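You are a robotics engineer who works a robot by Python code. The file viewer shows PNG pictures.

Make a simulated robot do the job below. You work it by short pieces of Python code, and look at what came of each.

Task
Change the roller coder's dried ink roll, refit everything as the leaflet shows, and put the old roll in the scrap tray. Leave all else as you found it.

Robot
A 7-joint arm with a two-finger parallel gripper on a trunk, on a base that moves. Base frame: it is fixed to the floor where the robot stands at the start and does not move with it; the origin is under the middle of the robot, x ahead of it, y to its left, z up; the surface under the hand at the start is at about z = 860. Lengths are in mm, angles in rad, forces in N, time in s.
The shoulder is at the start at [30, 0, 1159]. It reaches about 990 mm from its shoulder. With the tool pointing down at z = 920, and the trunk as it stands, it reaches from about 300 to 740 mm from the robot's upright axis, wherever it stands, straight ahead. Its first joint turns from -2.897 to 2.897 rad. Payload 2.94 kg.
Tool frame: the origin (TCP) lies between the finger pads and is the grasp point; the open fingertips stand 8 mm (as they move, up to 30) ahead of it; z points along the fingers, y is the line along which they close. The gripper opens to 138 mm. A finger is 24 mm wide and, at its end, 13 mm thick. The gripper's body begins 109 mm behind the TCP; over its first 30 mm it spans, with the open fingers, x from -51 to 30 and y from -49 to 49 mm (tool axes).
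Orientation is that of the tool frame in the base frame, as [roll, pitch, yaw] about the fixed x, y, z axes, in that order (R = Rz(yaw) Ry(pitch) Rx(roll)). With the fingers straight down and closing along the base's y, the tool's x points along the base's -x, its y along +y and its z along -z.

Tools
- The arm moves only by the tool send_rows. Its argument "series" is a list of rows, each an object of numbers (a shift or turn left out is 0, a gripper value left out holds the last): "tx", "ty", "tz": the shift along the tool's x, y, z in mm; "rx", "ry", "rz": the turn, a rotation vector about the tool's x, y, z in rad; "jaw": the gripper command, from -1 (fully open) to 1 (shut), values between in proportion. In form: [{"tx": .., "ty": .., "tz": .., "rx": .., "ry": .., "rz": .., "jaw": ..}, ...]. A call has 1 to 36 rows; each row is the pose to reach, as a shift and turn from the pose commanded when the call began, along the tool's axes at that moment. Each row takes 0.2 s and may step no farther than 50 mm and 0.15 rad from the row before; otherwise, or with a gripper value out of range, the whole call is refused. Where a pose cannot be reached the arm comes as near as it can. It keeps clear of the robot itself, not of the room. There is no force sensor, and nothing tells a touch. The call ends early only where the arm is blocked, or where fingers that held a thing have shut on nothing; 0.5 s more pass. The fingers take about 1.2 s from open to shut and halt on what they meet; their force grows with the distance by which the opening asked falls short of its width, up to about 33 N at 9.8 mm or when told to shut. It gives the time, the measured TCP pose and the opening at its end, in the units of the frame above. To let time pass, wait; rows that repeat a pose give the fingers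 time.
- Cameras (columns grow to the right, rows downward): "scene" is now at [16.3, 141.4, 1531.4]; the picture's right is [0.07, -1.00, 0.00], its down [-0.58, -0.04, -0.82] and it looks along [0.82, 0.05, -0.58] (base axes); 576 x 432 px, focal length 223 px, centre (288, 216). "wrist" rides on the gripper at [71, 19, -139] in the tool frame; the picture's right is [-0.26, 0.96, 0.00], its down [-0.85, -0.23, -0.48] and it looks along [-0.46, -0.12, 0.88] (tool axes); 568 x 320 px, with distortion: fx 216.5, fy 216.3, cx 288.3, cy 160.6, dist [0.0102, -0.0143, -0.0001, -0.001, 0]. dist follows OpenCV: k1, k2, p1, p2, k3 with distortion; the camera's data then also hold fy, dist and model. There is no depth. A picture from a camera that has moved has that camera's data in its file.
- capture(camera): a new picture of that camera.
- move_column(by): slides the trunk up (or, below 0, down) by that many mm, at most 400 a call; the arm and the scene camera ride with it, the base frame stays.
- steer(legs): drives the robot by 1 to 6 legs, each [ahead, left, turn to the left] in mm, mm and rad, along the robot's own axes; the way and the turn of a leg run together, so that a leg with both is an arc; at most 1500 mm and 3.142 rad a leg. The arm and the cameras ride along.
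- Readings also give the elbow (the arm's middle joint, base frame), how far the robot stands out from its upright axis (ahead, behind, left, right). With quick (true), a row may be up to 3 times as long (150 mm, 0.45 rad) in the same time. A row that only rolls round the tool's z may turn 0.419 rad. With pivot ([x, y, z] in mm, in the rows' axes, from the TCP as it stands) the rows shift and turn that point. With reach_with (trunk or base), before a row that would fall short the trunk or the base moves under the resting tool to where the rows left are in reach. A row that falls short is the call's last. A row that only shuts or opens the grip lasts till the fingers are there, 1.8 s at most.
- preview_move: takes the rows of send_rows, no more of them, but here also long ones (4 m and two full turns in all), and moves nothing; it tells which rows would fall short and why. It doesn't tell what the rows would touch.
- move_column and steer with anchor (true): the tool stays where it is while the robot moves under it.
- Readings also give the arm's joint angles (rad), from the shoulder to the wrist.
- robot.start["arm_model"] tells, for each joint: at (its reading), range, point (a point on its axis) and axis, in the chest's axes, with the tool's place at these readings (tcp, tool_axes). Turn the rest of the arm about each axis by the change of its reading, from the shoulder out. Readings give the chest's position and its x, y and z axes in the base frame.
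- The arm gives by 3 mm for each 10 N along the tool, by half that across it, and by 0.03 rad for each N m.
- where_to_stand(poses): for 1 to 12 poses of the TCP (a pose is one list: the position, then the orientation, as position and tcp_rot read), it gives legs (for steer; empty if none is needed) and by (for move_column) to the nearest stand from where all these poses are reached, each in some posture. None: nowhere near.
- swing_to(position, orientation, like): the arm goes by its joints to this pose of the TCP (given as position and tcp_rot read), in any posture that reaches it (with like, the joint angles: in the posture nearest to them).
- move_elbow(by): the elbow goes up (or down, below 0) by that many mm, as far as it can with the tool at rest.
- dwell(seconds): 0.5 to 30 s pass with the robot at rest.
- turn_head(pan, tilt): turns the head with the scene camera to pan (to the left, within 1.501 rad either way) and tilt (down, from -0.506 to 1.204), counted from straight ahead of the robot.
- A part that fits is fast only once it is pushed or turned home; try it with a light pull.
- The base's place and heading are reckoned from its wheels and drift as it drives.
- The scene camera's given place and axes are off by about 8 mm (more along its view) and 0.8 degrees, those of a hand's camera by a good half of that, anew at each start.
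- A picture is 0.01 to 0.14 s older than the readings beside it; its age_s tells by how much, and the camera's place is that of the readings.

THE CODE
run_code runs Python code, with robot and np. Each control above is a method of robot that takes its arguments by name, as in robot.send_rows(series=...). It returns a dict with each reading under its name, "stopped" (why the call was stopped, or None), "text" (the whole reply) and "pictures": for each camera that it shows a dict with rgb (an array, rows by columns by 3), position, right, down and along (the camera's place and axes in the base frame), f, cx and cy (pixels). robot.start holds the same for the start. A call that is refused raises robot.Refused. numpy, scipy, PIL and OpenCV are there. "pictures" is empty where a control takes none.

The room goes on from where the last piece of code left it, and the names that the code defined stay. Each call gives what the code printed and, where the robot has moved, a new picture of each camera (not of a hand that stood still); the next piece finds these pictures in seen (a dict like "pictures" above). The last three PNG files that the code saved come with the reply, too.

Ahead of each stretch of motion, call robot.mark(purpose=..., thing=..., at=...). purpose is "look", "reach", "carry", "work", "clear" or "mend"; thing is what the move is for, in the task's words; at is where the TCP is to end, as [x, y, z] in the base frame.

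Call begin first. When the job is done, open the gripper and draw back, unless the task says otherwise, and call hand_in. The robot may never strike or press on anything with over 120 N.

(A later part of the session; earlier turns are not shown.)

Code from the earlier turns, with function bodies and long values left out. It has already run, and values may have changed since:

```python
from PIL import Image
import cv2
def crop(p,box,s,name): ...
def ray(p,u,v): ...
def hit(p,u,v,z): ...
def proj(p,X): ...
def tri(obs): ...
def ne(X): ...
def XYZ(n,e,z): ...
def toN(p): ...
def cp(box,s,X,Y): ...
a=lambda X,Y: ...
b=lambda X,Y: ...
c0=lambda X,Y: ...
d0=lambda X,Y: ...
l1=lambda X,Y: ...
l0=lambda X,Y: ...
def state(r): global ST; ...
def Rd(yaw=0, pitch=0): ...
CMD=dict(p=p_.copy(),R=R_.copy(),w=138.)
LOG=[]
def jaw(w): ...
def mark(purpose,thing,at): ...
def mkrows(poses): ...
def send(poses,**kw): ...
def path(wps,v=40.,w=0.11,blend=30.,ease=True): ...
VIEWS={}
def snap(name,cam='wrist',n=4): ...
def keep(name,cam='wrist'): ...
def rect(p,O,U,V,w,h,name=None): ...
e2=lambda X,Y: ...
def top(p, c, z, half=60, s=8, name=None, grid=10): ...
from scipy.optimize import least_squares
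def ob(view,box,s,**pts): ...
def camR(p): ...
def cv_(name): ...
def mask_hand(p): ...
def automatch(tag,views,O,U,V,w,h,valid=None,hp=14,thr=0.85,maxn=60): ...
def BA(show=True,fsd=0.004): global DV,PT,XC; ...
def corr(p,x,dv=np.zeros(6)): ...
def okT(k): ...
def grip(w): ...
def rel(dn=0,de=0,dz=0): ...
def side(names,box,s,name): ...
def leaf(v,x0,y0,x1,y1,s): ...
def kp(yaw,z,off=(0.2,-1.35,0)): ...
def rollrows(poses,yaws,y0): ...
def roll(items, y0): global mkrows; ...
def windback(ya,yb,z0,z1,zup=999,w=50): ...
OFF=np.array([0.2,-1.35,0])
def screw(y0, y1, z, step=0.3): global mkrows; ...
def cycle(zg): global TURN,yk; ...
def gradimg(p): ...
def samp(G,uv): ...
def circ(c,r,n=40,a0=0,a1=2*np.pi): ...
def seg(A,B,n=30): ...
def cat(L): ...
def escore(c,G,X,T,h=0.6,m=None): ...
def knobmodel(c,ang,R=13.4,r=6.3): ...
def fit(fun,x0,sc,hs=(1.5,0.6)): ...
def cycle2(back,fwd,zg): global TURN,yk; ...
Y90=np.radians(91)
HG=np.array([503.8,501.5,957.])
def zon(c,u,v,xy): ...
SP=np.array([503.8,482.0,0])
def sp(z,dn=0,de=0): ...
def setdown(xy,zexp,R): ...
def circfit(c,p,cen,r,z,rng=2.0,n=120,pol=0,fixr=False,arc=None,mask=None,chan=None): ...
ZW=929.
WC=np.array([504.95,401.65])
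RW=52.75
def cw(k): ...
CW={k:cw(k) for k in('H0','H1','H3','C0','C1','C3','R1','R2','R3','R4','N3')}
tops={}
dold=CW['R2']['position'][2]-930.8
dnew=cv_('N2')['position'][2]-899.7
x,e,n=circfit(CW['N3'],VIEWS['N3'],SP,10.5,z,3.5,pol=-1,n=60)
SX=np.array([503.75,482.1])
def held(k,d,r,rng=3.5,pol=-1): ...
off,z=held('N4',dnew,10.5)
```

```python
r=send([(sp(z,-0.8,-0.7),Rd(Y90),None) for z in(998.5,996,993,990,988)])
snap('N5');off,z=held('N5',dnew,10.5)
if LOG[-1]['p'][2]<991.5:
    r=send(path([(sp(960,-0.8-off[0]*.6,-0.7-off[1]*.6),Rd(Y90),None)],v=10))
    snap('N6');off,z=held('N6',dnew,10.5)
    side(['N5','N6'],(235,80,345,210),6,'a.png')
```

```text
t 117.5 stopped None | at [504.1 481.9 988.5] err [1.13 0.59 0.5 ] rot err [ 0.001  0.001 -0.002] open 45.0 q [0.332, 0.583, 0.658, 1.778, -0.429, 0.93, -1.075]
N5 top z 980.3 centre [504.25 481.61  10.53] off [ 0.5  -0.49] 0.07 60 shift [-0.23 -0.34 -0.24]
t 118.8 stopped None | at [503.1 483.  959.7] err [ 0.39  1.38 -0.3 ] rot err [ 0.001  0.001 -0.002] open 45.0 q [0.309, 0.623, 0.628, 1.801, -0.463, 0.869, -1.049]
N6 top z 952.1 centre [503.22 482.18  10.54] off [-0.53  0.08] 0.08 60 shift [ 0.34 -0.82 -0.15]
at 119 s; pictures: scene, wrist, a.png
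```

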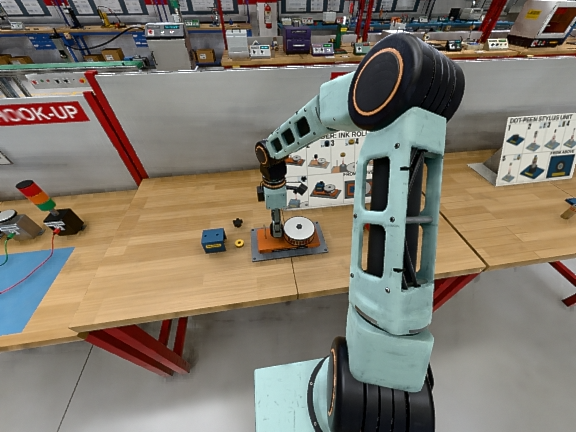

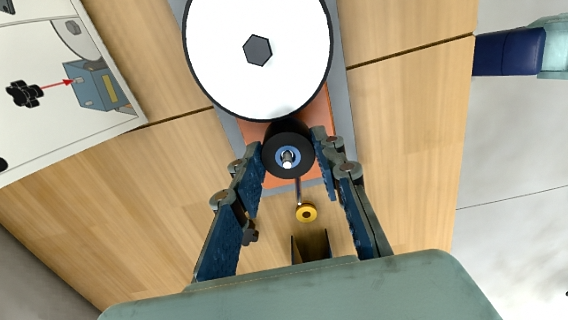

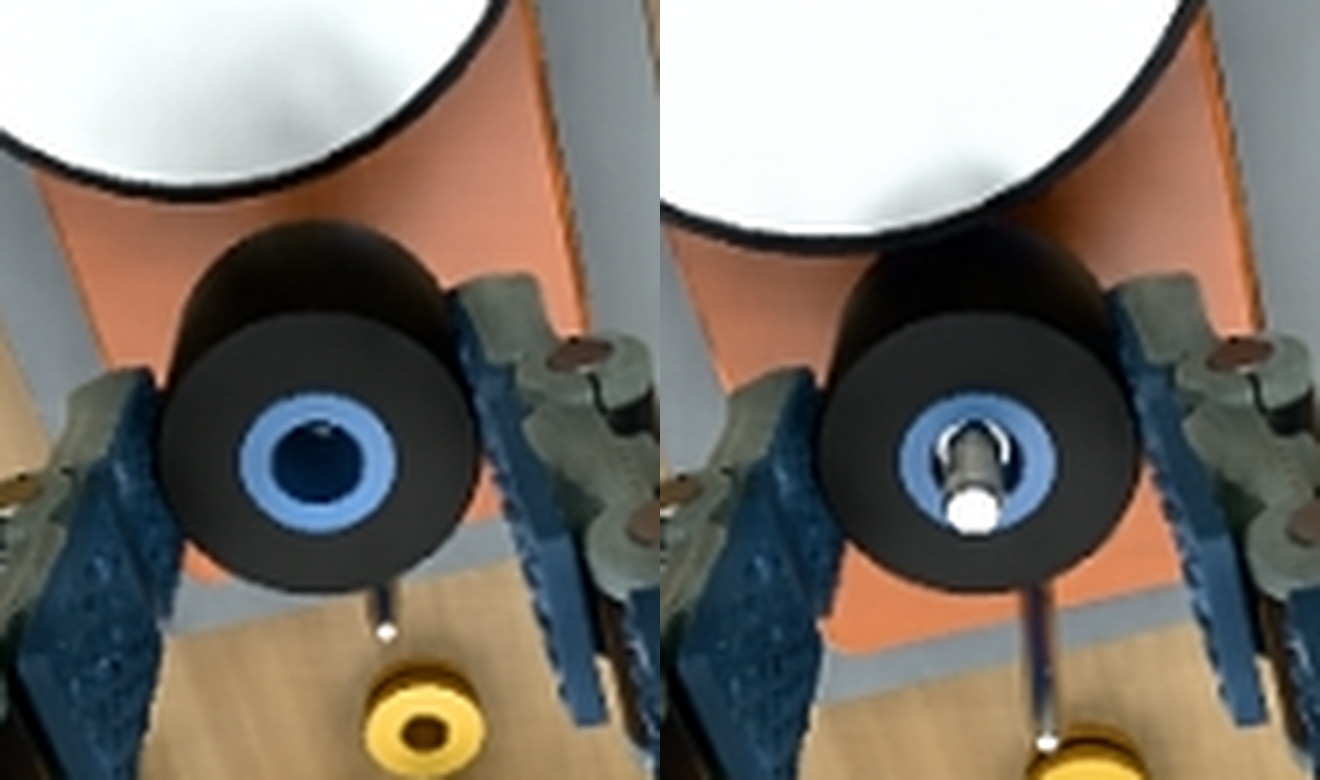

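```python
mark('work','new ink roll',sp(938.5))
r=send([(sp(z,-0.8,-0.4),Rd(Y90),None) for z in(954,947,942,939,936.5,934.5)])
snap('N7');off,z=held('N7',dnew,10.5)
side(['R2','N7'],(235,80,345,210),6,'a.png')
```

```text
t 120.4 stopped None | at [502.8 481.1 937.5] err [-0.23 -0.46  3.  ] rot err [ 0.001 -0.002 -0.005] open 45.0 q [0.288, 0.663, 0.602, 1.81, -0.492, 0.822, -1.028]
N7 top z 930.0 centre [503.68 482.07  10.55] off [-0.07 -0.03] 0.07 52 shift [-0.02  0.82 -0.42]
at 120 s; pictures: scene, wrist, a.png
```

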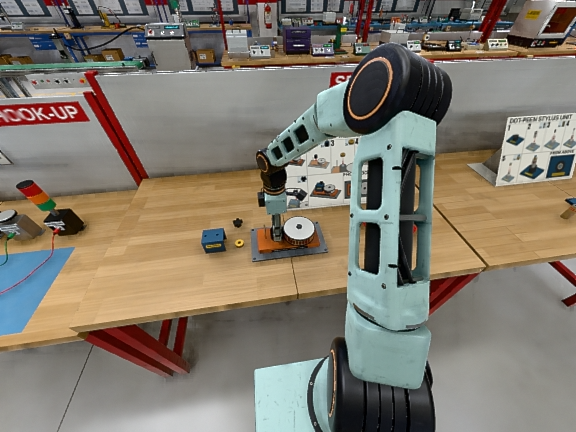

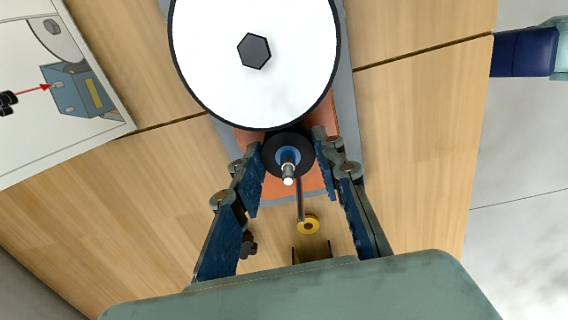

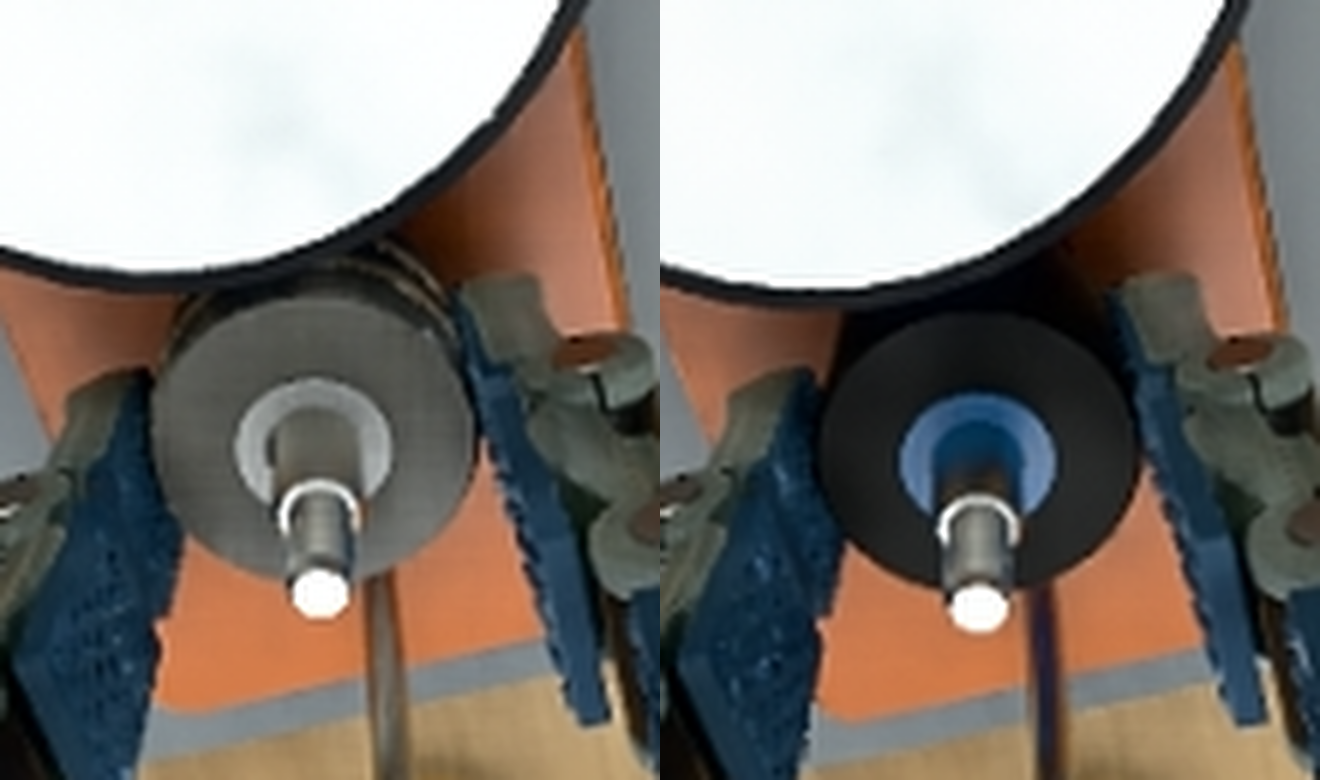

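```python
for k in('C6','N0','N4','N6'):
    print(k,circfit(cv_(k),VIEWS[k],(510.5,619),15.2,871.7,3.5,pol=-1,n=60,chan=(1,0,0)))
mark('clear','new ink roll',sp(1010))
r=send([(rel(dz=2),CMD['R'],None),(rel(dz=2),CMD['R'],60)])
CG=np.array([510.3,618.3,891.])
mark('reach','brass collar',CG)
r=send(path([(sp(1022,-0.8,-0.4),Rd(Y90),60),((CG[0],CG[1],1012),Rd(Y90),48),((CG[0],CG[1],912),Rd(Y90),46)],v=40,blend=[18,50]))
snap('D0');x,e,n=circfit(cv_('D0'),VIEWS['D0'],(510.5,619),15.2,871.7,3.5,pol=-1,n=60);print(x,e,n)
```

```text
C6 (array([510.889, 618.879,  15.252]), np.float64(0.1041242050625879), 60)
N0 (array([510.257, 618.918,  15.255]), np.float64(0.10812178053618204), 60)
N4 (array([510.475, 617.942,  15.106]), np.float64(0.10195815462356883), 60)
N6 (array([510.25 , 620.704,  15.196]), np.float64(0.093470890041079), 60)
t 121.1 stopped None | at [502.7 481.2 937.4] err [-0.3  -0.38  0.9 ] rot err [ 0.001  0.    -0.005] open 60.2 q [0.29, 0.661, 0.602, 1.812, -0.49, 0.82, -1.028]
t 123.5 stopped None | at [508.4 618.2 914.1] err [-1.9  -0.06  2.1 ] rot err [ 0.002 -0.002  0.001] open 47.4 q [-0.01, 0.805, 0.588, 1.63, -0.546, 0.876, -0.775]
[510.077 616.687  15.194] 0.0735762137865752 60
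at 124 s; pictures: scene, wrist
```

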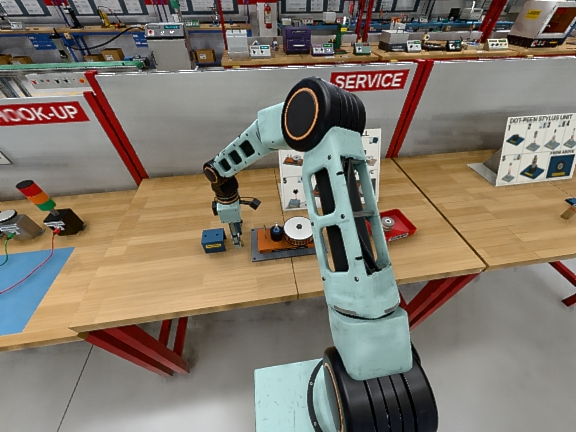

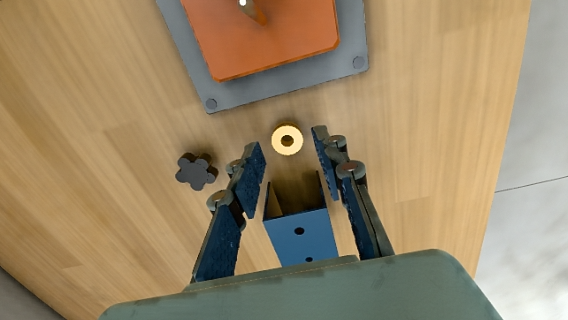

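```python
CG=np.array([510.8,618.2,890.6])
r=send(path([(CG,Rd(Y90),44)],v=10));snap('D1')
r=grip(16);snap('D2')
if 26<r['opening']<33:
    dcol=cv_('D2')['position'][2]-871.7
    print(dcol,circfit(cv_('D2'),VIEWS['D2'],(510.5,619),15.2,871.7,3.5,pol=-1,n=60),circfit(cv_('D1'),VIEWS['D1'],(510.5,619),15.2,871.7,3.5,pol=-1,n=60))
    mark('carry','brass collar',sp(963))
    r=send(path([((CG[0],CG[1],1022),Rd(Y90),None),(sp(1024,-.4,-.8),Rd(Y90),None),(sp(1001,-.4,-.8),Rd(Y90),None)],v=38,blend=[50,15]))
    snap('D3');off,z=held('D3',dcol,15.2)
    side(['D2','D3','C4'],(245,90,335,200),5.5,'a.png')
```

```text
t 124.8 stopped None | at [512.4 618.2 891.2] err [1.63 0.02 0.6 ] rot err [ 0.002 -0.002  0.001] open 44.3 q [-0.026, 0.845, 0.565, 1.627, -0.567, 0.84, -0.763]
t 125.5 stopped None | at [512.3 618.2 891.1] err [1.49 0.03 0.5 ] rot err [ 0.002 -0.002  0.001] open 28.4 q [-0.026, 0.845, 0.565, 1.627, -0.567, 0.84, -0.763]
170.61986881218286 (array([511.441, 619.435,  15.192]), np.float64(0.10297407854303131), 60) (array([510.327, 619.175,  15.253]), np.float64(0.07631860594347195), 60)
t 127.8 stopped None | at [ 503.1  481.4 1002.7] err [-0.34  0.22  1.7 ] rot err [ 0.002 -0.002 -0.001] open 28.4 q [0.347, 0.559, 0.677, 1.77, -0.415, 0.962, -1.091]
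D3 top z 982.4 centre [503.48 481.06  15.17] off [-0.27 -1.04] 0.11 58 shift [ 0.29 -0.55 -0.44]
at 128 s; pictures: scene, wrist, a.png
```

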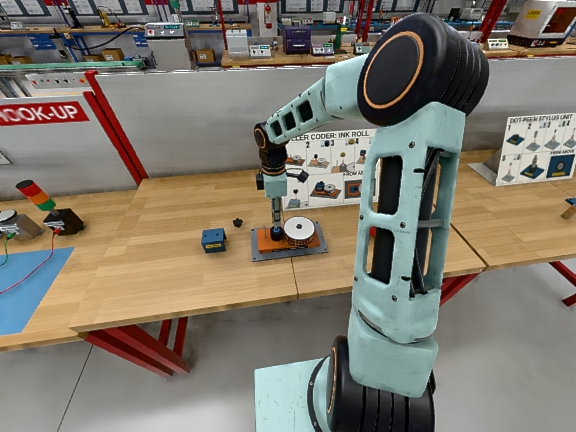

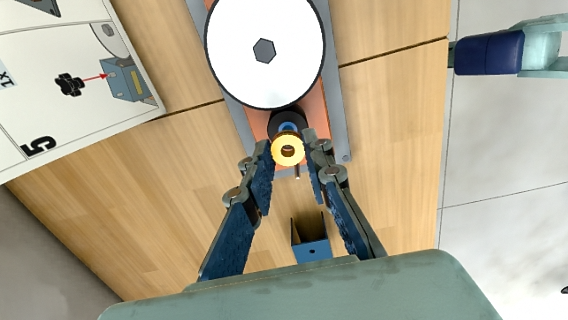

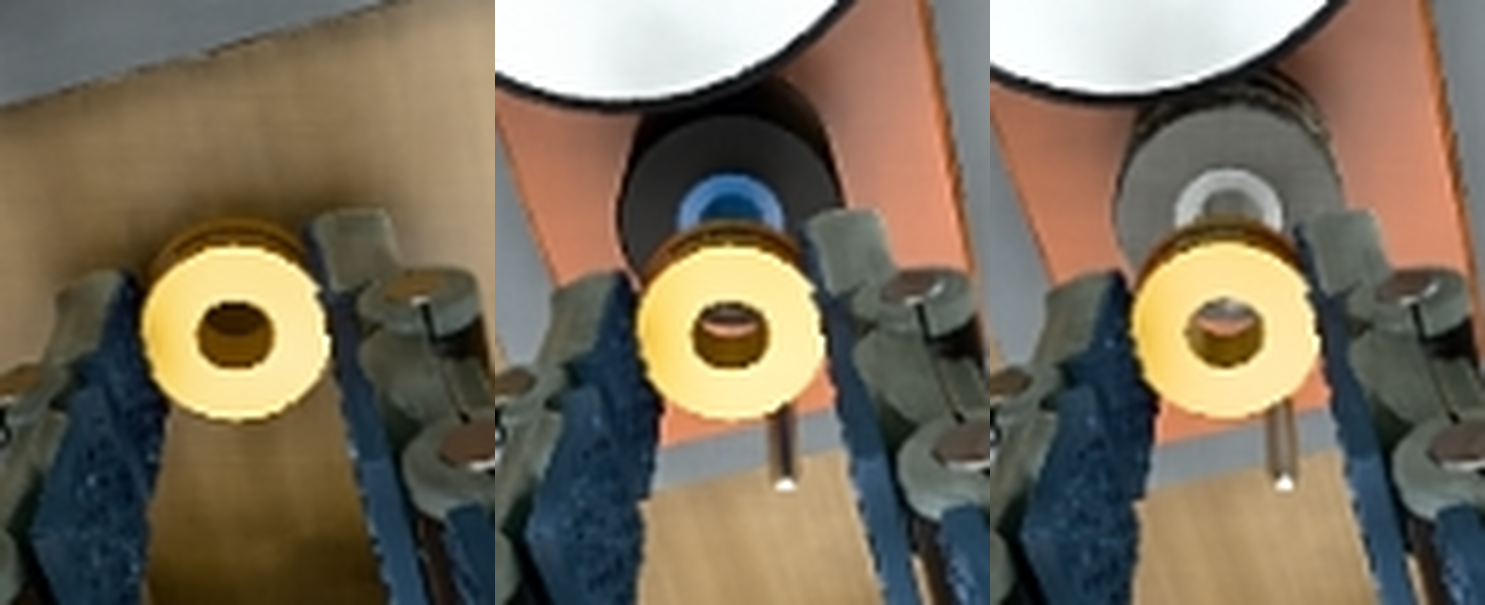

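```python
dn,de=-.3,-.1
r=send([(sp(z,dn,de),Rd(Y90),None) for z in(999,995,990,985,982.5)])
snap('D4');off,z=held('D4',dcol,15.2)
if LOG[-1]['p'][2]<986:
    dn-=.7*off[0];de-=.7*off[1]
    r=send([(sp(z,dn,de),Rd(Y90),None) for z in(981,978,975,972.5)])
    snap('D5');off,z=held('D5',dcol,15.2)
    if LOG[-1]['p'][2]<975.8:
        mark('work','brass collar',sp(962.5))
        r=send([(sp(z,dn,de),Rd(Y90),None) for z in(968,964,961,958.5)])
        snap('D6');off,z=held('D6',dcol,15.2)
        side(['D5','D6','C2'],(245,90,335,200),5.5,'a.png')
```

```text
t 129.1 stopped None | at [503.  482.3 985.3] err [-0.49  0.44  2.8 ] rot err [ 0.002 -0.002  0.001] open 28.4 q [0.328, 0.588, 0.656, 1.784, -0.438, 0.92, -1.072]
D4 top z 963.1 centre [503.73 482.66  15.17] off [-0.02  0.56] 0.11 59 shift [-0.7   0.84 -0.64]
t 130.3 stopped None | at [503.  482.1 972.8] err [-0.51  0.55  0.3 ] rot err [ 0.002 -0.002 -0.001] open 28.4 q [0.321, 0.604, 0.646, 1.791, -0.45, 0.897, -1.065]
D5 top z 952.2 centre [504.01 482.27  15.2 ] off [0.26 0.17] 0.11 59 shift [-0.43 -0.77 -0.08]
t 131.3 stopped None | at [503.2 481.8 962.8] err [-0.31  0.33  4.3 ] rot err [ 0.002 -0.004  0.001] open 28.4 q [0.311, 0.623, 0.634, 1.796, -0.464, 0.876, -1.054]
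D6 top z 941.9 centre [504.11 482.68  15.19] off [0.36 0.58] 0.1 59 shift [-0.32 -0.22  0.23]
at 131 s; pictures: scene, wrist, a.png
```

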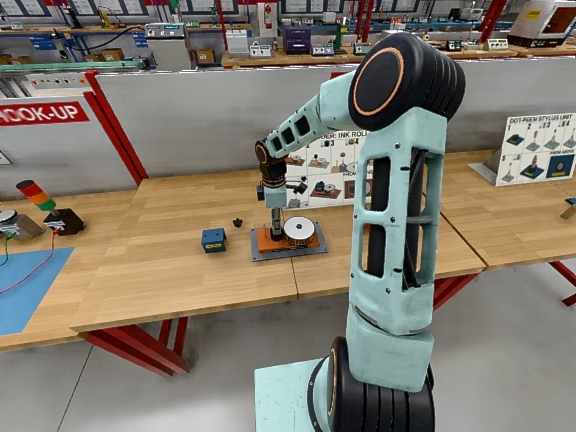

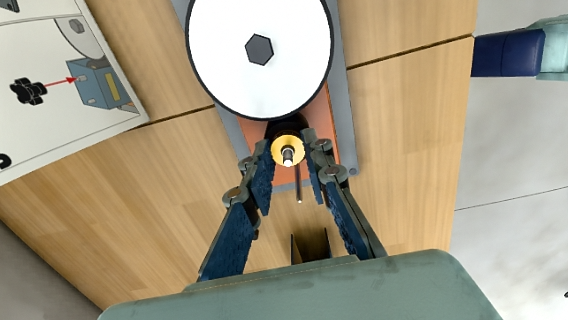

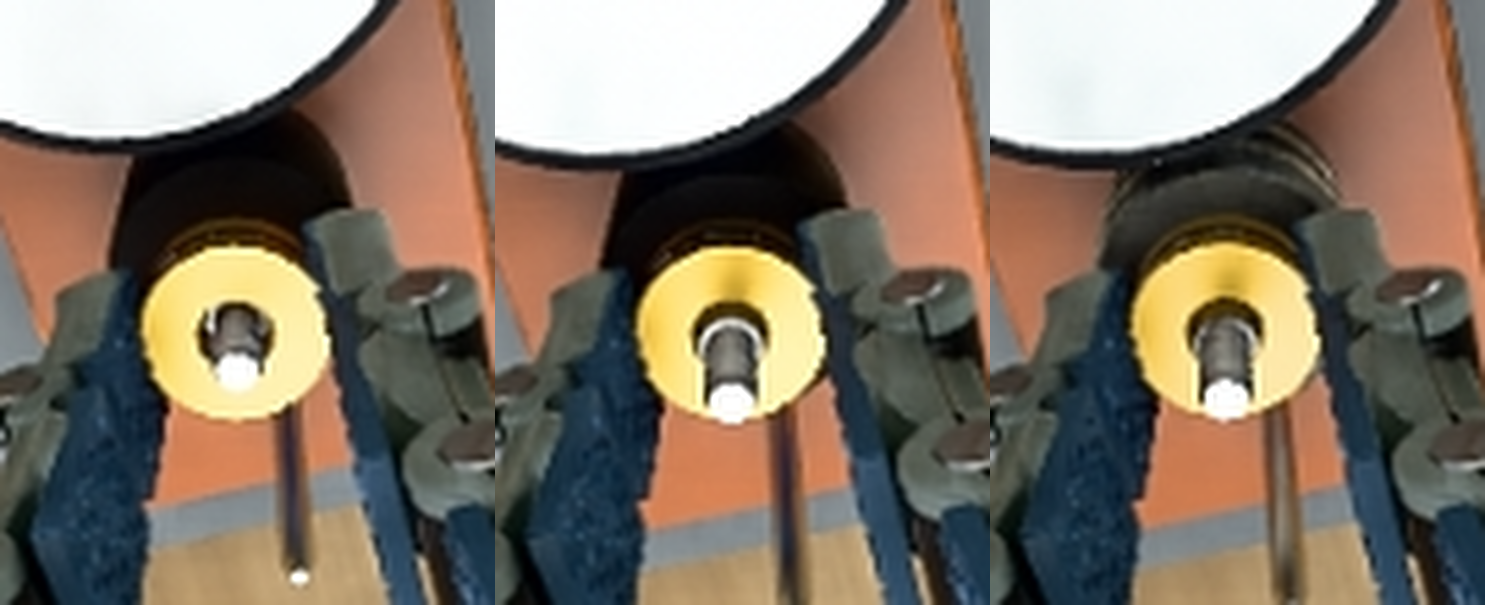

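```python
mark('clear','brass collar',sp(1010))
r=send([(rel(dz=3),CMD['R'],None),(rel(dz=3),CMD['R'],46)])
snap('D7')
HG2=np.array([515.5,704.8,925.8])
mark('reach','hood',HG2)
r=send(path([(sp(1022,dn,de),Rd(Y90),50),((HG2[0],HG2[1],1015),Rd(Y90),78),((HG2[0],HG2[1],960),Rd(Y90),78)],v=40,blend=[18,45]))
snap('E0')
x1=circfit(cv_('E0'),VIEWS['E0'],(516,686),4.8,921.6,3.5,pol=1,n=40,chan=(0,0,1));x2=circfit(cv_('E0'),VIEWS['E0'],(515.5,726),3.8,921.6,3.2,pol=1,n=40,chan=(0,0,1));print(x1,x2)
Image.fromarray(top(cv_('E0'),(516,702),921.6,50,8)).save('b.png')
```

```text
t 132.0 stopped None | at [503.1 481.8 961.9] err [-0.38  0.26  0.4 ] rot err [ 0.002 -0.002  0.001] open 46.1 q [0.312, 0.621, 0.632, 1.799, -0.464, 0.873, -1.056]
t 134.5 stopped None | at [516.6 706.5 960.7] err [1.06 1.68 0.7 ] rot err [ 0.    -0.004  0.001] open 76.9 q [-0.169, 0.843, 0.623, 1.403, -0.524, 1.059, -0.702]
(array([516.561, 686.326,   4.826]), np.float64(0.05791999133071268), 40) (array([515.754, 726.502,   3.622]), np.float64(0.05499939550717192), 40)
at 134 s; pictures: scene, wrist, b.png
```

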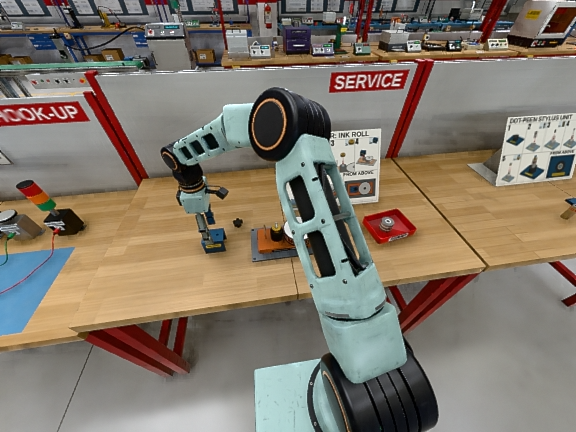

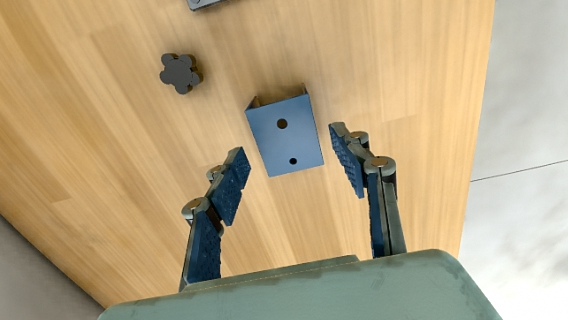

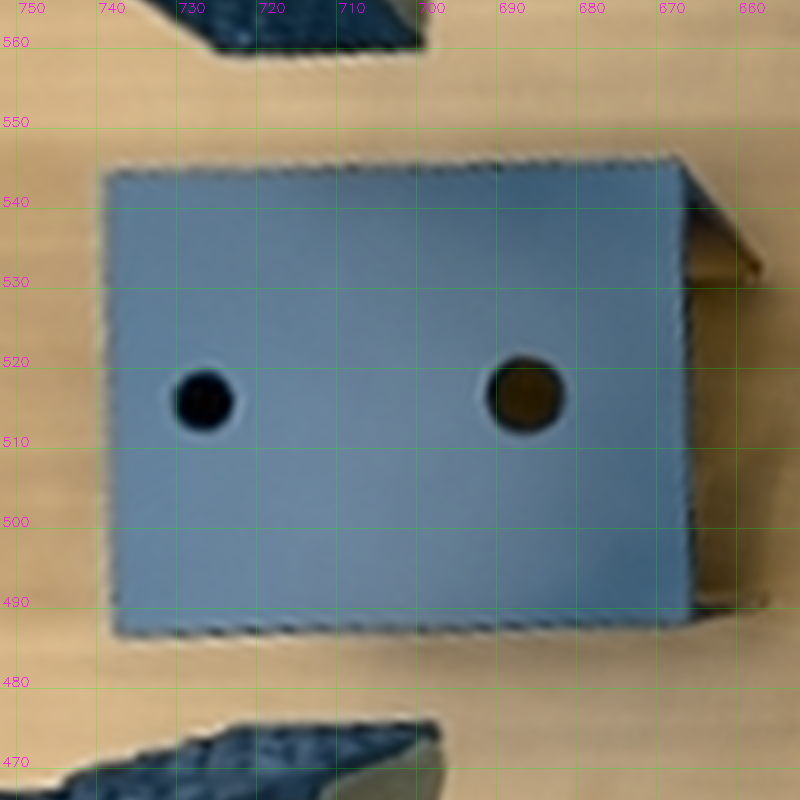

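```python
HG2=np.array([515.7,704.8,926])
r=send(path([(HG2,Rd(Y90),72)],v=16));snap('E1')
r=grip(42);snap('E2')
def holes(k,d):
    c=cw(k);z=c['position'][2]-d
    a=circfit(c,VIEWS[k],SX,4.8,z,3,pol=1,n=40,chan=(-1,0,1));b=circfit(c,VIEWS[k],SX+[-.65,40],3.6,z,2.8,pol=1,n=40,chan=(-1,0,1))
    o1=a[0][:2]-SX;o2=b[0][:2]-SX-[-.65,40]
    print(k,'top z',z.round(1),'off',o1.round(2),o2.round(2),'r',a[0][2].round(2),b[0][2].round(2),round(a[1],2),round(b[1],2));return (o1+o2)/2,z
if 55<r['opening']<60:
    dh=cv_('E2')['position'][2]-921.6;print(dh,cv_('H2')['position'][2]-952.5)
    mark('carry','hood',HG)
    r=send(path([((HG2[0],HG2[1],1058),Rd(Y90),None),((503.5,501.0,1064),Rd(Y90),None),((503.5,501.0,1003),Rd(Y90),None)],v=38,blend=[50,18]))
    snap('E3');off,z=holes('E3',dh);holes('H3',cv_('H2')['position'][2]-952.5)
    side(['E3','H3'],(225,80,355,215),5,'a.png')
```

```text
t 135.8 stopped None | at [516.  705.3 926.9] err [0.34 0.48 0.9 ] rot err [ 0.002 -0.002 -0.001] open 70.5 q [-0.185, 0.892, 0.595, 1.414, -0.545, 1.002, -0.686]
t 136.6 stopped None | at [516.2 705.4 927. ] err [0.49 0.62 1.  ] rot err [ 0.002 -0.004 -0.001] open 57.8 q [-0.185, 0.892, 0.595, 1.412, -0.545, 1.002, -0.688]
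155.21021669802906 154.90283654291557
t 139.4 stopped None | at [ 504.7  501.8 1002.5] err [ 1.25  0.75 -0.5 ] rot err [ 0.002 -0.004 -0.001] open 57.8 q [0.291, 0.569, 0.663, 1.745, -0.414, 0.969, -1.056]
E3 top z 997.8 off [ 2.12 -1.08] [ 1.94 -0.62] r 4.3 2.98 0.12 0.09
H3 top z 967.5 off [0.74 0.39] [0.59 0.33] r 4.16 3.1 0.11 0.1
at 139 s; pictures: scene, wrist, a.png
```

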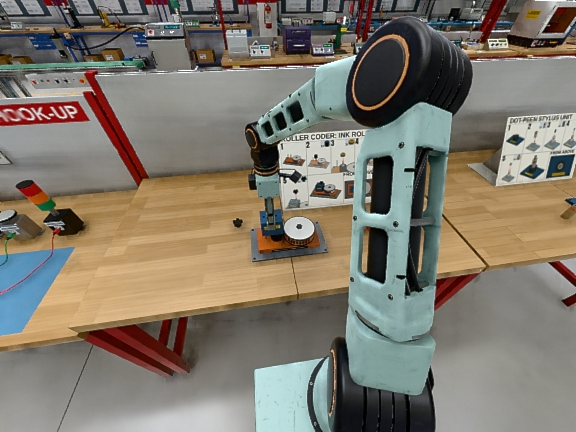

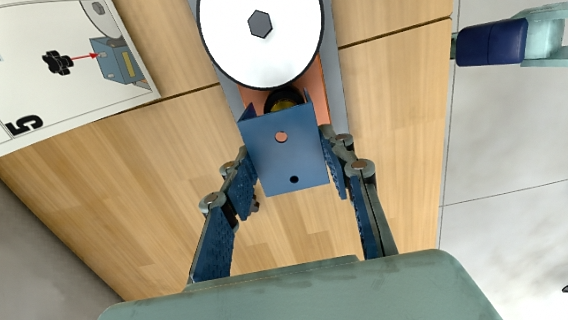

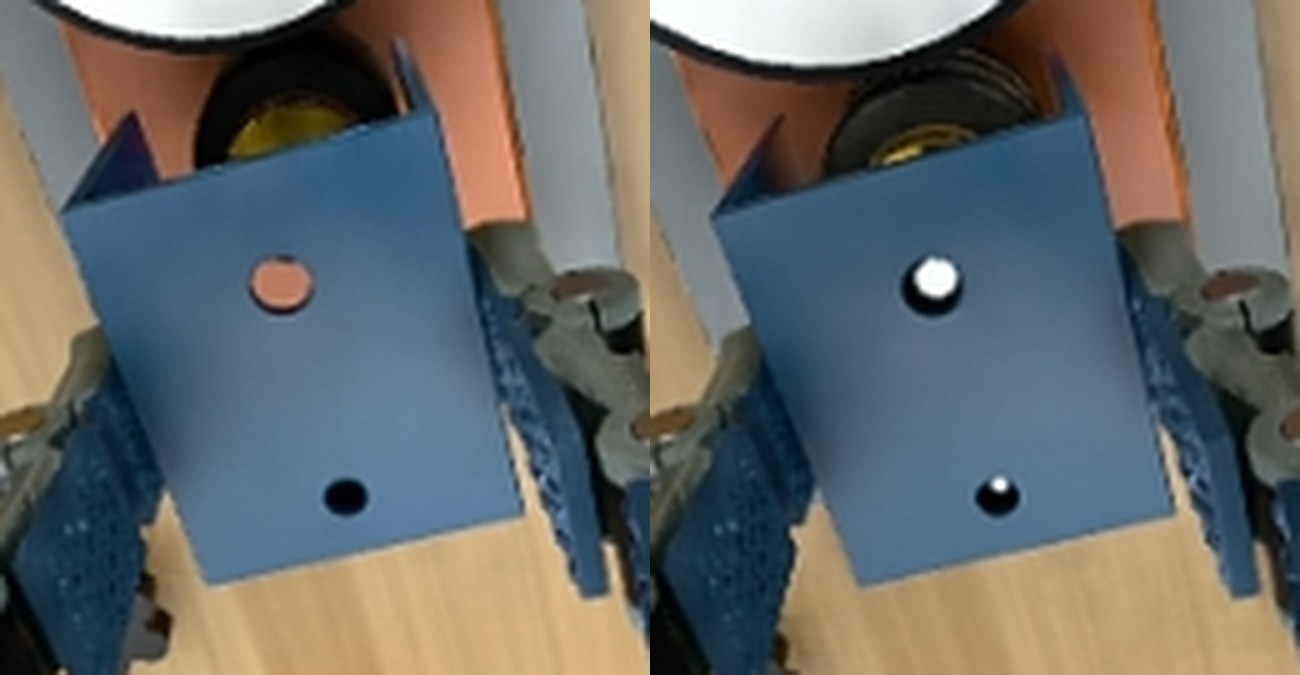

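```python
hx=np.array([502.6,501.7])
r=send([(np.r_[hx,z],Rd(Y90),None) for z in(1000,992,983,977,974.5)])
snap('E4');off,z=holes('E4',dh)
side(['E4','H3'],(225,80,355,215),5,'a.png')
```

```text
t 140.8 stopped None | at [503.9 502.3 975.7] err [1.31 0.64 1.2 ] rot err [ 0.    -0.002 -0.001] open 57.8 q [0.271, 0.607, 0.635, 1.775, -0.445, 0.906, -1.03]
E4 top z 969.8 off [ 0.62 -0.16] [0.54 0.19] r 4.08 3.09 0.12 0.1
at 141 s; pictures: scene, wrist, a.png
```

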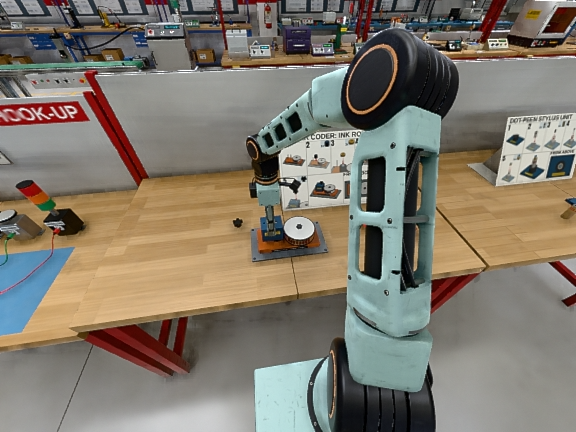

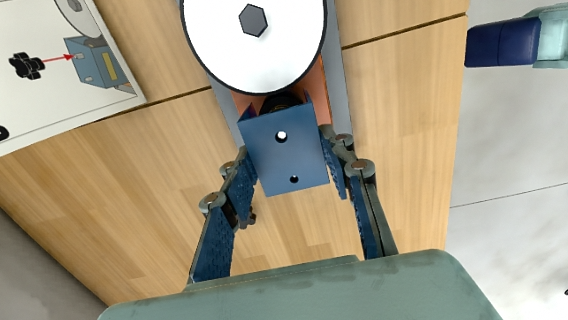

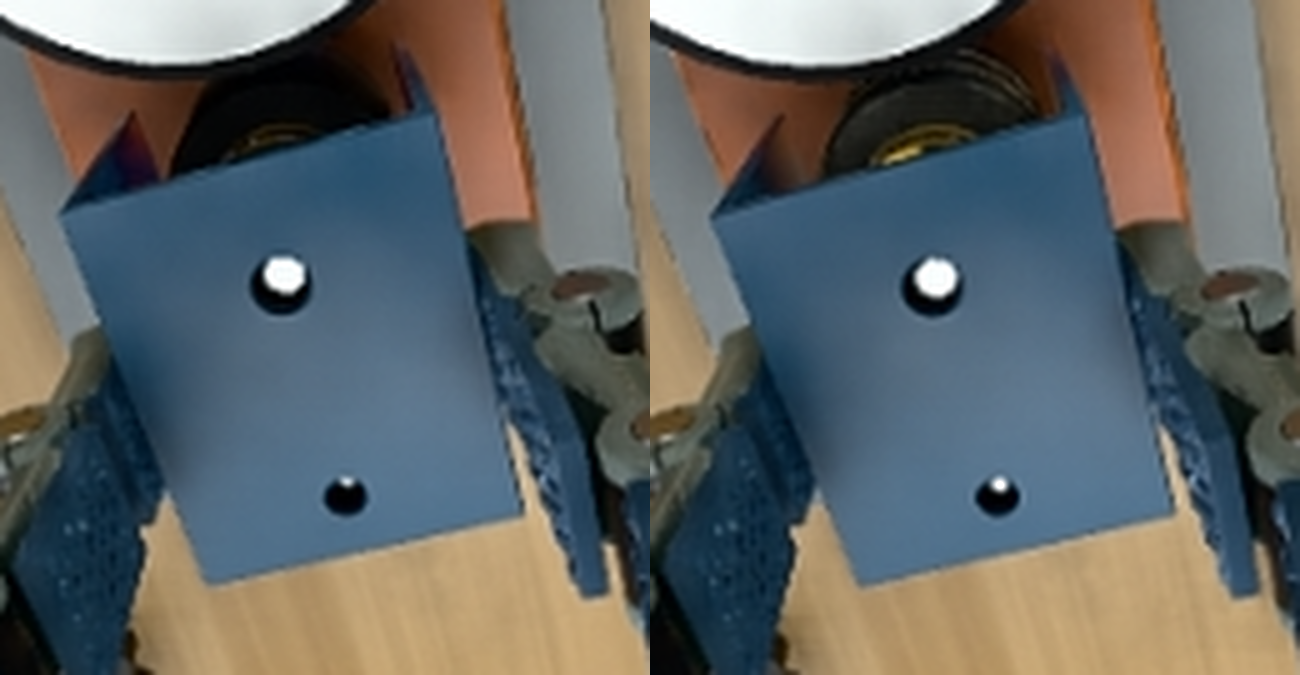

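```python
hx=np.array([502.4,501.7])
r=send([(np.r_[hx,z],Rd(Y90),None) for z in(972.5,970,967.5,965.5)])
snap('E5')
if LOG[-1]['p'][2]<968.7:
    mark('work','hood',np.r_[hx,957.5])
    r=send([(np.r_[hx,z],Rd(Y90),None) for z in(962,958.5,956,953.5)])
    snap('E6');print(cw('E6')['position'][2]-dh)
    side(['E6','H2'],(225,80,355,215),5,'a.png')
```

```text
t 142.0 stopped None | at [502.  502.3 966.9] err [-0.4   0.61  1.4 ] rot err [ 0.002 -0.002 -0.001] open 57.8 q [0.264, 0.62, 0.627, 1.784, -0.454, 0.885, -1.021]
t 143.1 stopped None | at [503.  502.4 958.2] err [0.59 0.73 4.7 ] rot err [ 0.002 -0.004 -0.001] open 57.8 q [0.257, 0.635, 0.616, 1.787, -0.466, 0.867, -1.014]
951.751103169984
at 143 s; pictures: scene, wrist, a.png
```

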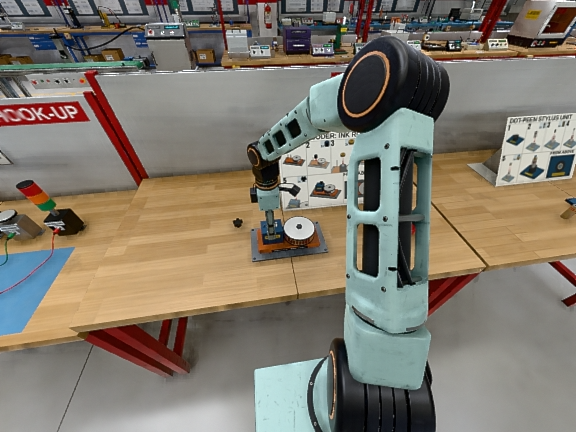

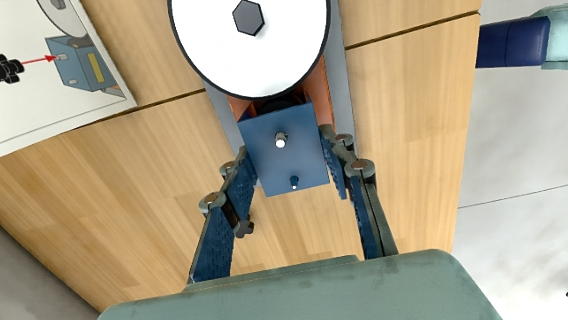

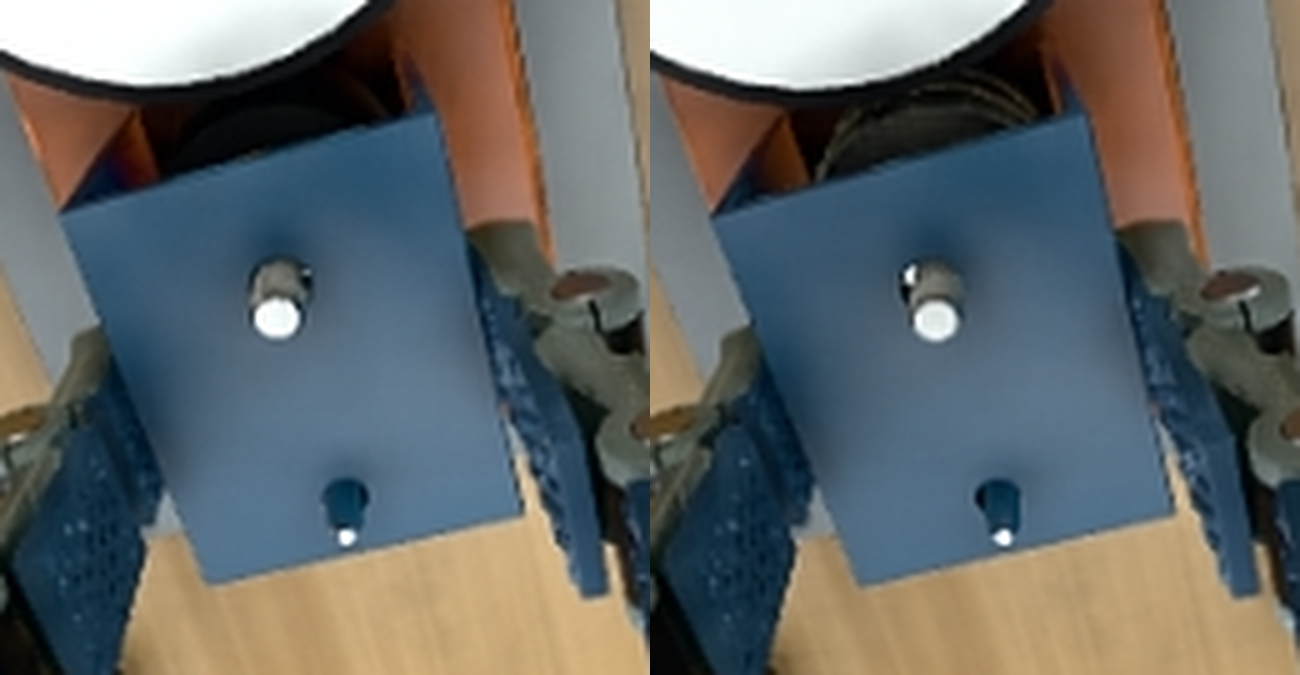

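```python
mark('clear','hood',np.r_[hx,1010])
r=send([(rel(dz=3.5),CMD['R'],None),(rel(dz=3.5),CMD['R'],74)])
snap('E7')
KG=np.array([604.8,624.8,899.3])
mark('reach','star knob',KG)
r=send(path([(np.r_[hx,1020],Rd(Y90),74),((KG[0],KG[1],1012),Rd(Y90),58),((KG[0],KG[1],922),Rd(Y90),56)],v=40,blend=[18,50]))
snap('F0')
def knobfit(c,k,x0,z):
    G=gradimg(VIEWS[k]);yaw=np.arctan2(-VIEWS[k]['tR'][0,1],VIEWS[k]['tR'][1,1])
    return fit(lambda x,h:escore(c,G,*knobmodel((x[0],x[1],z),yaw-np.pi/2+x[2],13.4*x[3],6.3*x[3]),h),[x0[0],x0[1],0,1],[1,1,.03,.01],(2.5,1.2,.6))
print(knobfit(cv_('F0'),'F0',(603.7,625),886),knobfit(cv_('W16'),'W16',(603.7,625),886))
for k,t in(('W6',0),('W8',31),('W9',115),('K1',396),('K3',684),('K972',972),('K1260',1260)):
    c=cw(k);z=979+t/360*1.25;x,s=knobfit(c,k,SX,z);print(k,x,round(s,2),c['position'][2]-z,c['shift'])
```

```text
t 143.8 stopped None | at [502.6 501.2 958.1] err [ 0.22 -0.47  1.1 ] rot err [ 0.002 -0.004 -0.001] open 73.8 q [0.258, 0.632, 0.618, 1.789, -0.463, 0.869, -1.014]
t 146.2 stopped None | at [605.3 626.2 922. ] err [0.51 1.36 0.  ] rot err [-0.     0.006  0.001] open 58.0 q [-0.066, 1.007, 0.571, 1.18, -0.536, 1.103, -0.929]
(array([604.35 , 624.246,   0.002,   1.008]), np.float64(1.9562500753975722)) (array([604.577, 624.905,   0.004,   1.014]), np.float64(2.0051896605796258))
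W6 [503.849 482.215   0.009   1.01 ] 1.68 162.92990419865487 [ 0.899 -0.258 -0.581]
W8 [503.683 482.207   0.007   1.012] 1.96 162.63717107976277 [-0.082 -0.373 -0.154]
W9 [503.271 481.667  -0.001   1.005] 2.05 162.8647630597976 [ 0.334 -0.066  0.112]
K1 [503.627 481.796   0.001   1.009] 2.12 164.72341957433287 [-0.097  0.896 -0.329]
K3 [503.552 481.842   0.01    1.011] 2.1 165.0237734428863 [ 0.463 -0.595 -0.326]
K972 [503.617 481.924   0.007   1.009] 2.13 166.1301681028815 [-1.302  1.591 -0.436]
K1260 [503.403 481.968  -0.003   1.008] 2.07 164.73281924004823 [-0.452  1.073  0.056]
at 146 s; pictures: scene, wrist
```

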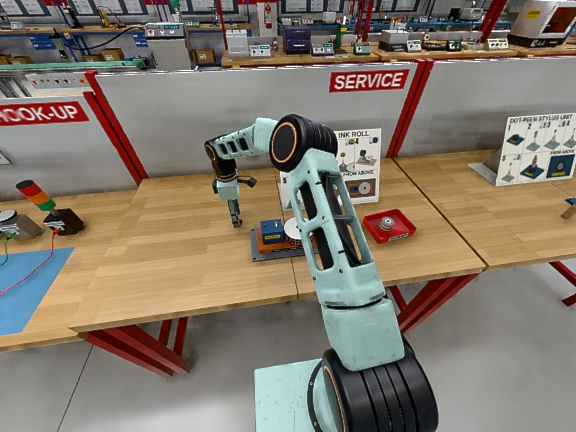

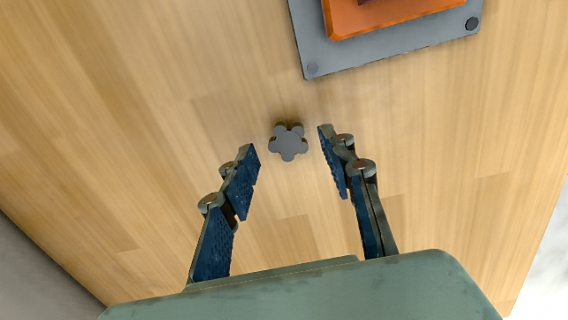

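```python
KG=np.array([605.0,624.4,898.8])
r=send(path([(KG,Rd(Y90),52)],v=10));snap('F1')
r=grip(22);snap('F2')
if 35<r['opening']<38.5:
    dk=cv_('F2')['position'][2]-886;print(dk,knobfit(cv_('F2'),'F2',(604,625),886),knobfit(cv_('F1'),'F1',(604,625),886))
    yk=np.radians(181);AX=np.array([503.4,482.0,0])
    mark('carry','star knob',kp(yk,997))
    r=send(path([((KG[0],KG[1],1028),Rd(Y90+.5),None),(kp(yk,1034),Rd(yk),None),(kp(yk,1009),Rd(yk),None)],v=38,w=.135,blend=[50,15]))
    snap('F3')
    def heldknob(k):
        c=cw(k);z=c['position'][2]-dk;x,s=knobfit(c,k,SX,z);print(k,'top z',z.round(1),x,'off',x[:2]-[503.55,481.9],round(s,2));return x[:2]-[503.55,481.9],z
    off,z=heldknob('F3')
    side(['F2','F3','K1'],(245,95,335,195),5.5,'a.png')
```

```text
t 147.5 stopped None | at [605.4 625.8 899.3] err [0.38 1.4  0.5 ] rot err [-0.     0.006  0.001] open 52.0 q [-0.073, 1.04, 0.557, 1.178, -0.545, 1.07, -0.925]
t 148.3 stopped None | at [605.4 625.8 899.3] err [0.38 1.4  0.5 ] rot err [-0.     0.006  0.001] open 36.9 q [-0.073, 1.04, 0.559, 1.178, -0.546, 1.07, -0.925]
163.12435825893476 (array([605.1  , 624.87 ,   0.009,   1.004]), np.float64(2.0949014716331344)) (array([604.559, 624.877,   0.004,   1.004]), np.float64(1.874025901224624))
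t 151.5 stopped None | at [ 504.2  483.7 1010.3] err [0.66 0.31 1.3 ] rot err [-0.002  0.004 -0.005] open 36.9 q [0.55, 0.693, 1.011, 1.752, -0.66, 1.084, -2.468]
F3 top z 997.0 [504.709 481.98    0.015   1.008] off [1.159 0.08 ] 2.19
at 152 s; pictures: scene, wrist, a.png
```

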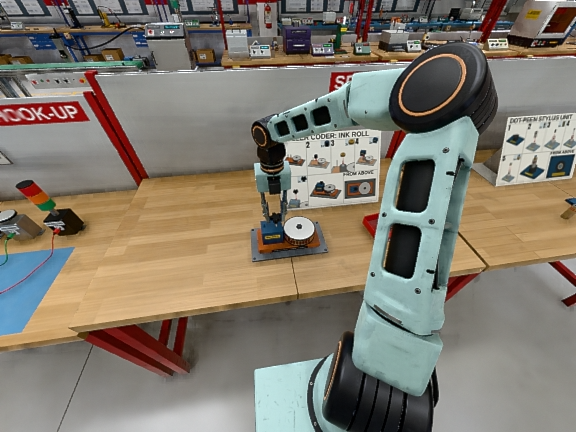

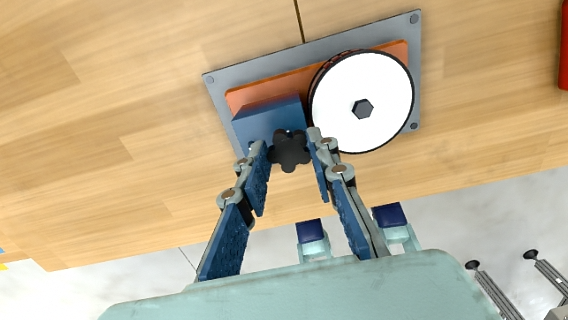

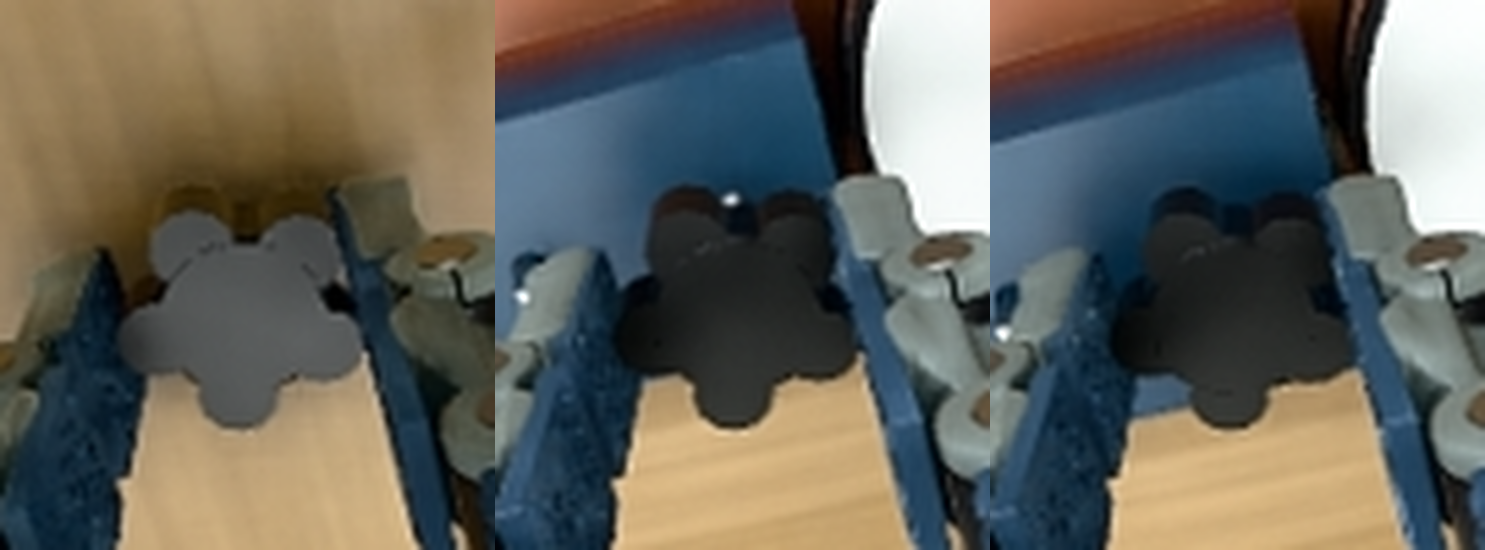

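```python
dxy=np.array([-0.8,0,0])
r=send([(kp(yk,z)+dxy,Rd(yk),None) for z in(1007,1005)])
snap('F4');off,z=heldknob('F4')
dxy[:2]-=0.7*off
r=send([(kp(yk,z)+dxy,Rd(yk),None) for z in(1003.5,1001.5,999.5)])
snap('F5');off,z=heldknob('F5')
if LOG[-1]['p'][2]<1002.5:
    r=send([(kp(yk,z)+dxy,Rd(yk),None) for z in(997.5,995.5,993.5)])
    snap('F6');off,z=heldknob('F6')
```

```text
t 152.2 stopped None | at [ 502.9  485.2 1006.6] err [0.15 1.82 1.6 ] rot err [-0.002  0.004 -0.005] open 36.9 q [0.548, 0.696, 1.005, 1.758, -0.665, 1.073, -2.463]
F4 top z 992.5 [504.309 481.992   0.012   1.008] off [0.759 0.092] 2.2
t 153.1 stopped None | at [504.1 484.2 999.5] err [1.86 0.94 0.  ] rot err [-0.002  0.004 -0.006] open 36.9 q [0.543, 0.703, 0.998, 1.765, -0.672, 1.061, -2.457]
F5 top z 987.3 [504.028 482.159   0.011   1.008] off [0.478 0.259] 2.16
t 153.9 stopped None | at [503.5 482.1 996.4] err [ 1.25 -1.17  2.9 ] rot err [-0.004  0.002 -0.006] open 36.9 q [0.539, 0.709, 0.991, 1.766, -0.677, 1.056, -2.452]
F6 top z 984.8 [504.018 481.747   0.006   1.007] off [ 0.468 -0.153] 2.13
at 154 s; pictures: scene, wrist
```

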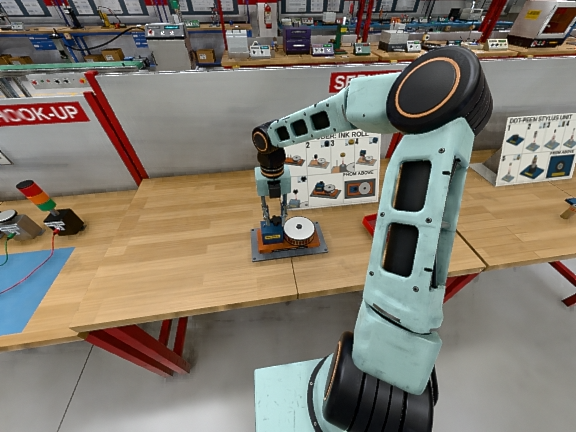

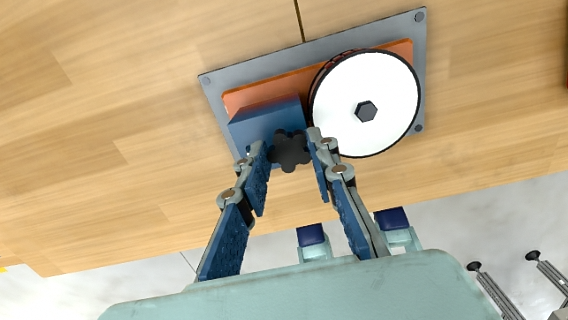

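```python
AX=np.array([503.4,482.1,0])
def screw(y0,y1,z,step=0.3,pre=False):
    s=np.sign(y1-y0)
    if abs(y1-y0)>.3:
        n=int(np.ceil((abs(y1-y0)-.2)/step))
        ys=[y0+s*.1]+list(np.linspace(y0+s*.1,y1-s*.1,n+1)[1:])+[y1]
    else: ys=list(np.linspace(y0,y1,int(np.ceil(abs(y1-y0)/.14))+1)[1:])
    piv=CMD['p']-CMD['R']@OFF;t=CMD['R'].T@(np.r_[AX[:2],z]-piv)
    rows=[dict(tx=float(t[0]),ty=float(t[1]),tz=float(t[2]),rz=float(-(y-y0))) for y in ys]
    if pre: return robot.preview_move(series=rows)['text']
    global mkrows
    old=mkrows; mkrows=lambda ps:rows
    try: return send([(kp(y1,z),Rd(y1),None)],pivot=[float(x) for x in -OFF])
    finally: mkrows=old
y1=np.radians(-155)
t=screw(yk,y1,993,pre=True);print(t)
if 'every row' in t:
    mark('work','star knob',kp(y1,992))
    r=screw(yk,y1,993,step=.33);yk=y1;TIN=336
    snap('F7');off,z=heldknob('F7');print(r['text'])
    side(['F6','F7'],(245,95,335,195),6,'a.png')
```

```text
every row is in reach
t 158.3 stopped None | at [502.7 482.8 997.1] err [-0.35 -0.57  4.1 ] rot err [-0.002  0.001  0.003] open 36.9 q [-0.415, 0.497, -0.311, 1.773, 0.185, 0.901, 2.728]
F7 top z 983.3 [504.031 481.659   0.004   1.005] off [ 0.481 -0.241] 2.06
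t: 158.3
position: [697.0, 0.2, 997.1]
tcp_rot: [3.14, 0.002, -0.326]
opening: 36.9
joint angles: [-0.415, 0.497, -0.311, 1.773, 0.185, 0.901, 2.728]
elbow: [476.9, 194.2, 1459.2]
joints allow a turn about the tool's z of: [0.873, -6.283]
trunk travel left (down, up): [-379.0, 75.0]
robot x, y, heading: [268.2, 293.7, -0.765]
stands out: [607.0, 283.0, 283.0, 283.0]
chest position: [269.7, 295.4, 1158.8]
chest axes: [[0.7215, -0.6924, 0.0004], [0.6924, 0.7215, 0.0002], [-0.0004, 0.0002, 1.0]]
head pan, tilt: [-0.15, 0.799]
at 158 s; pictures: scene, wrist, a.png
```

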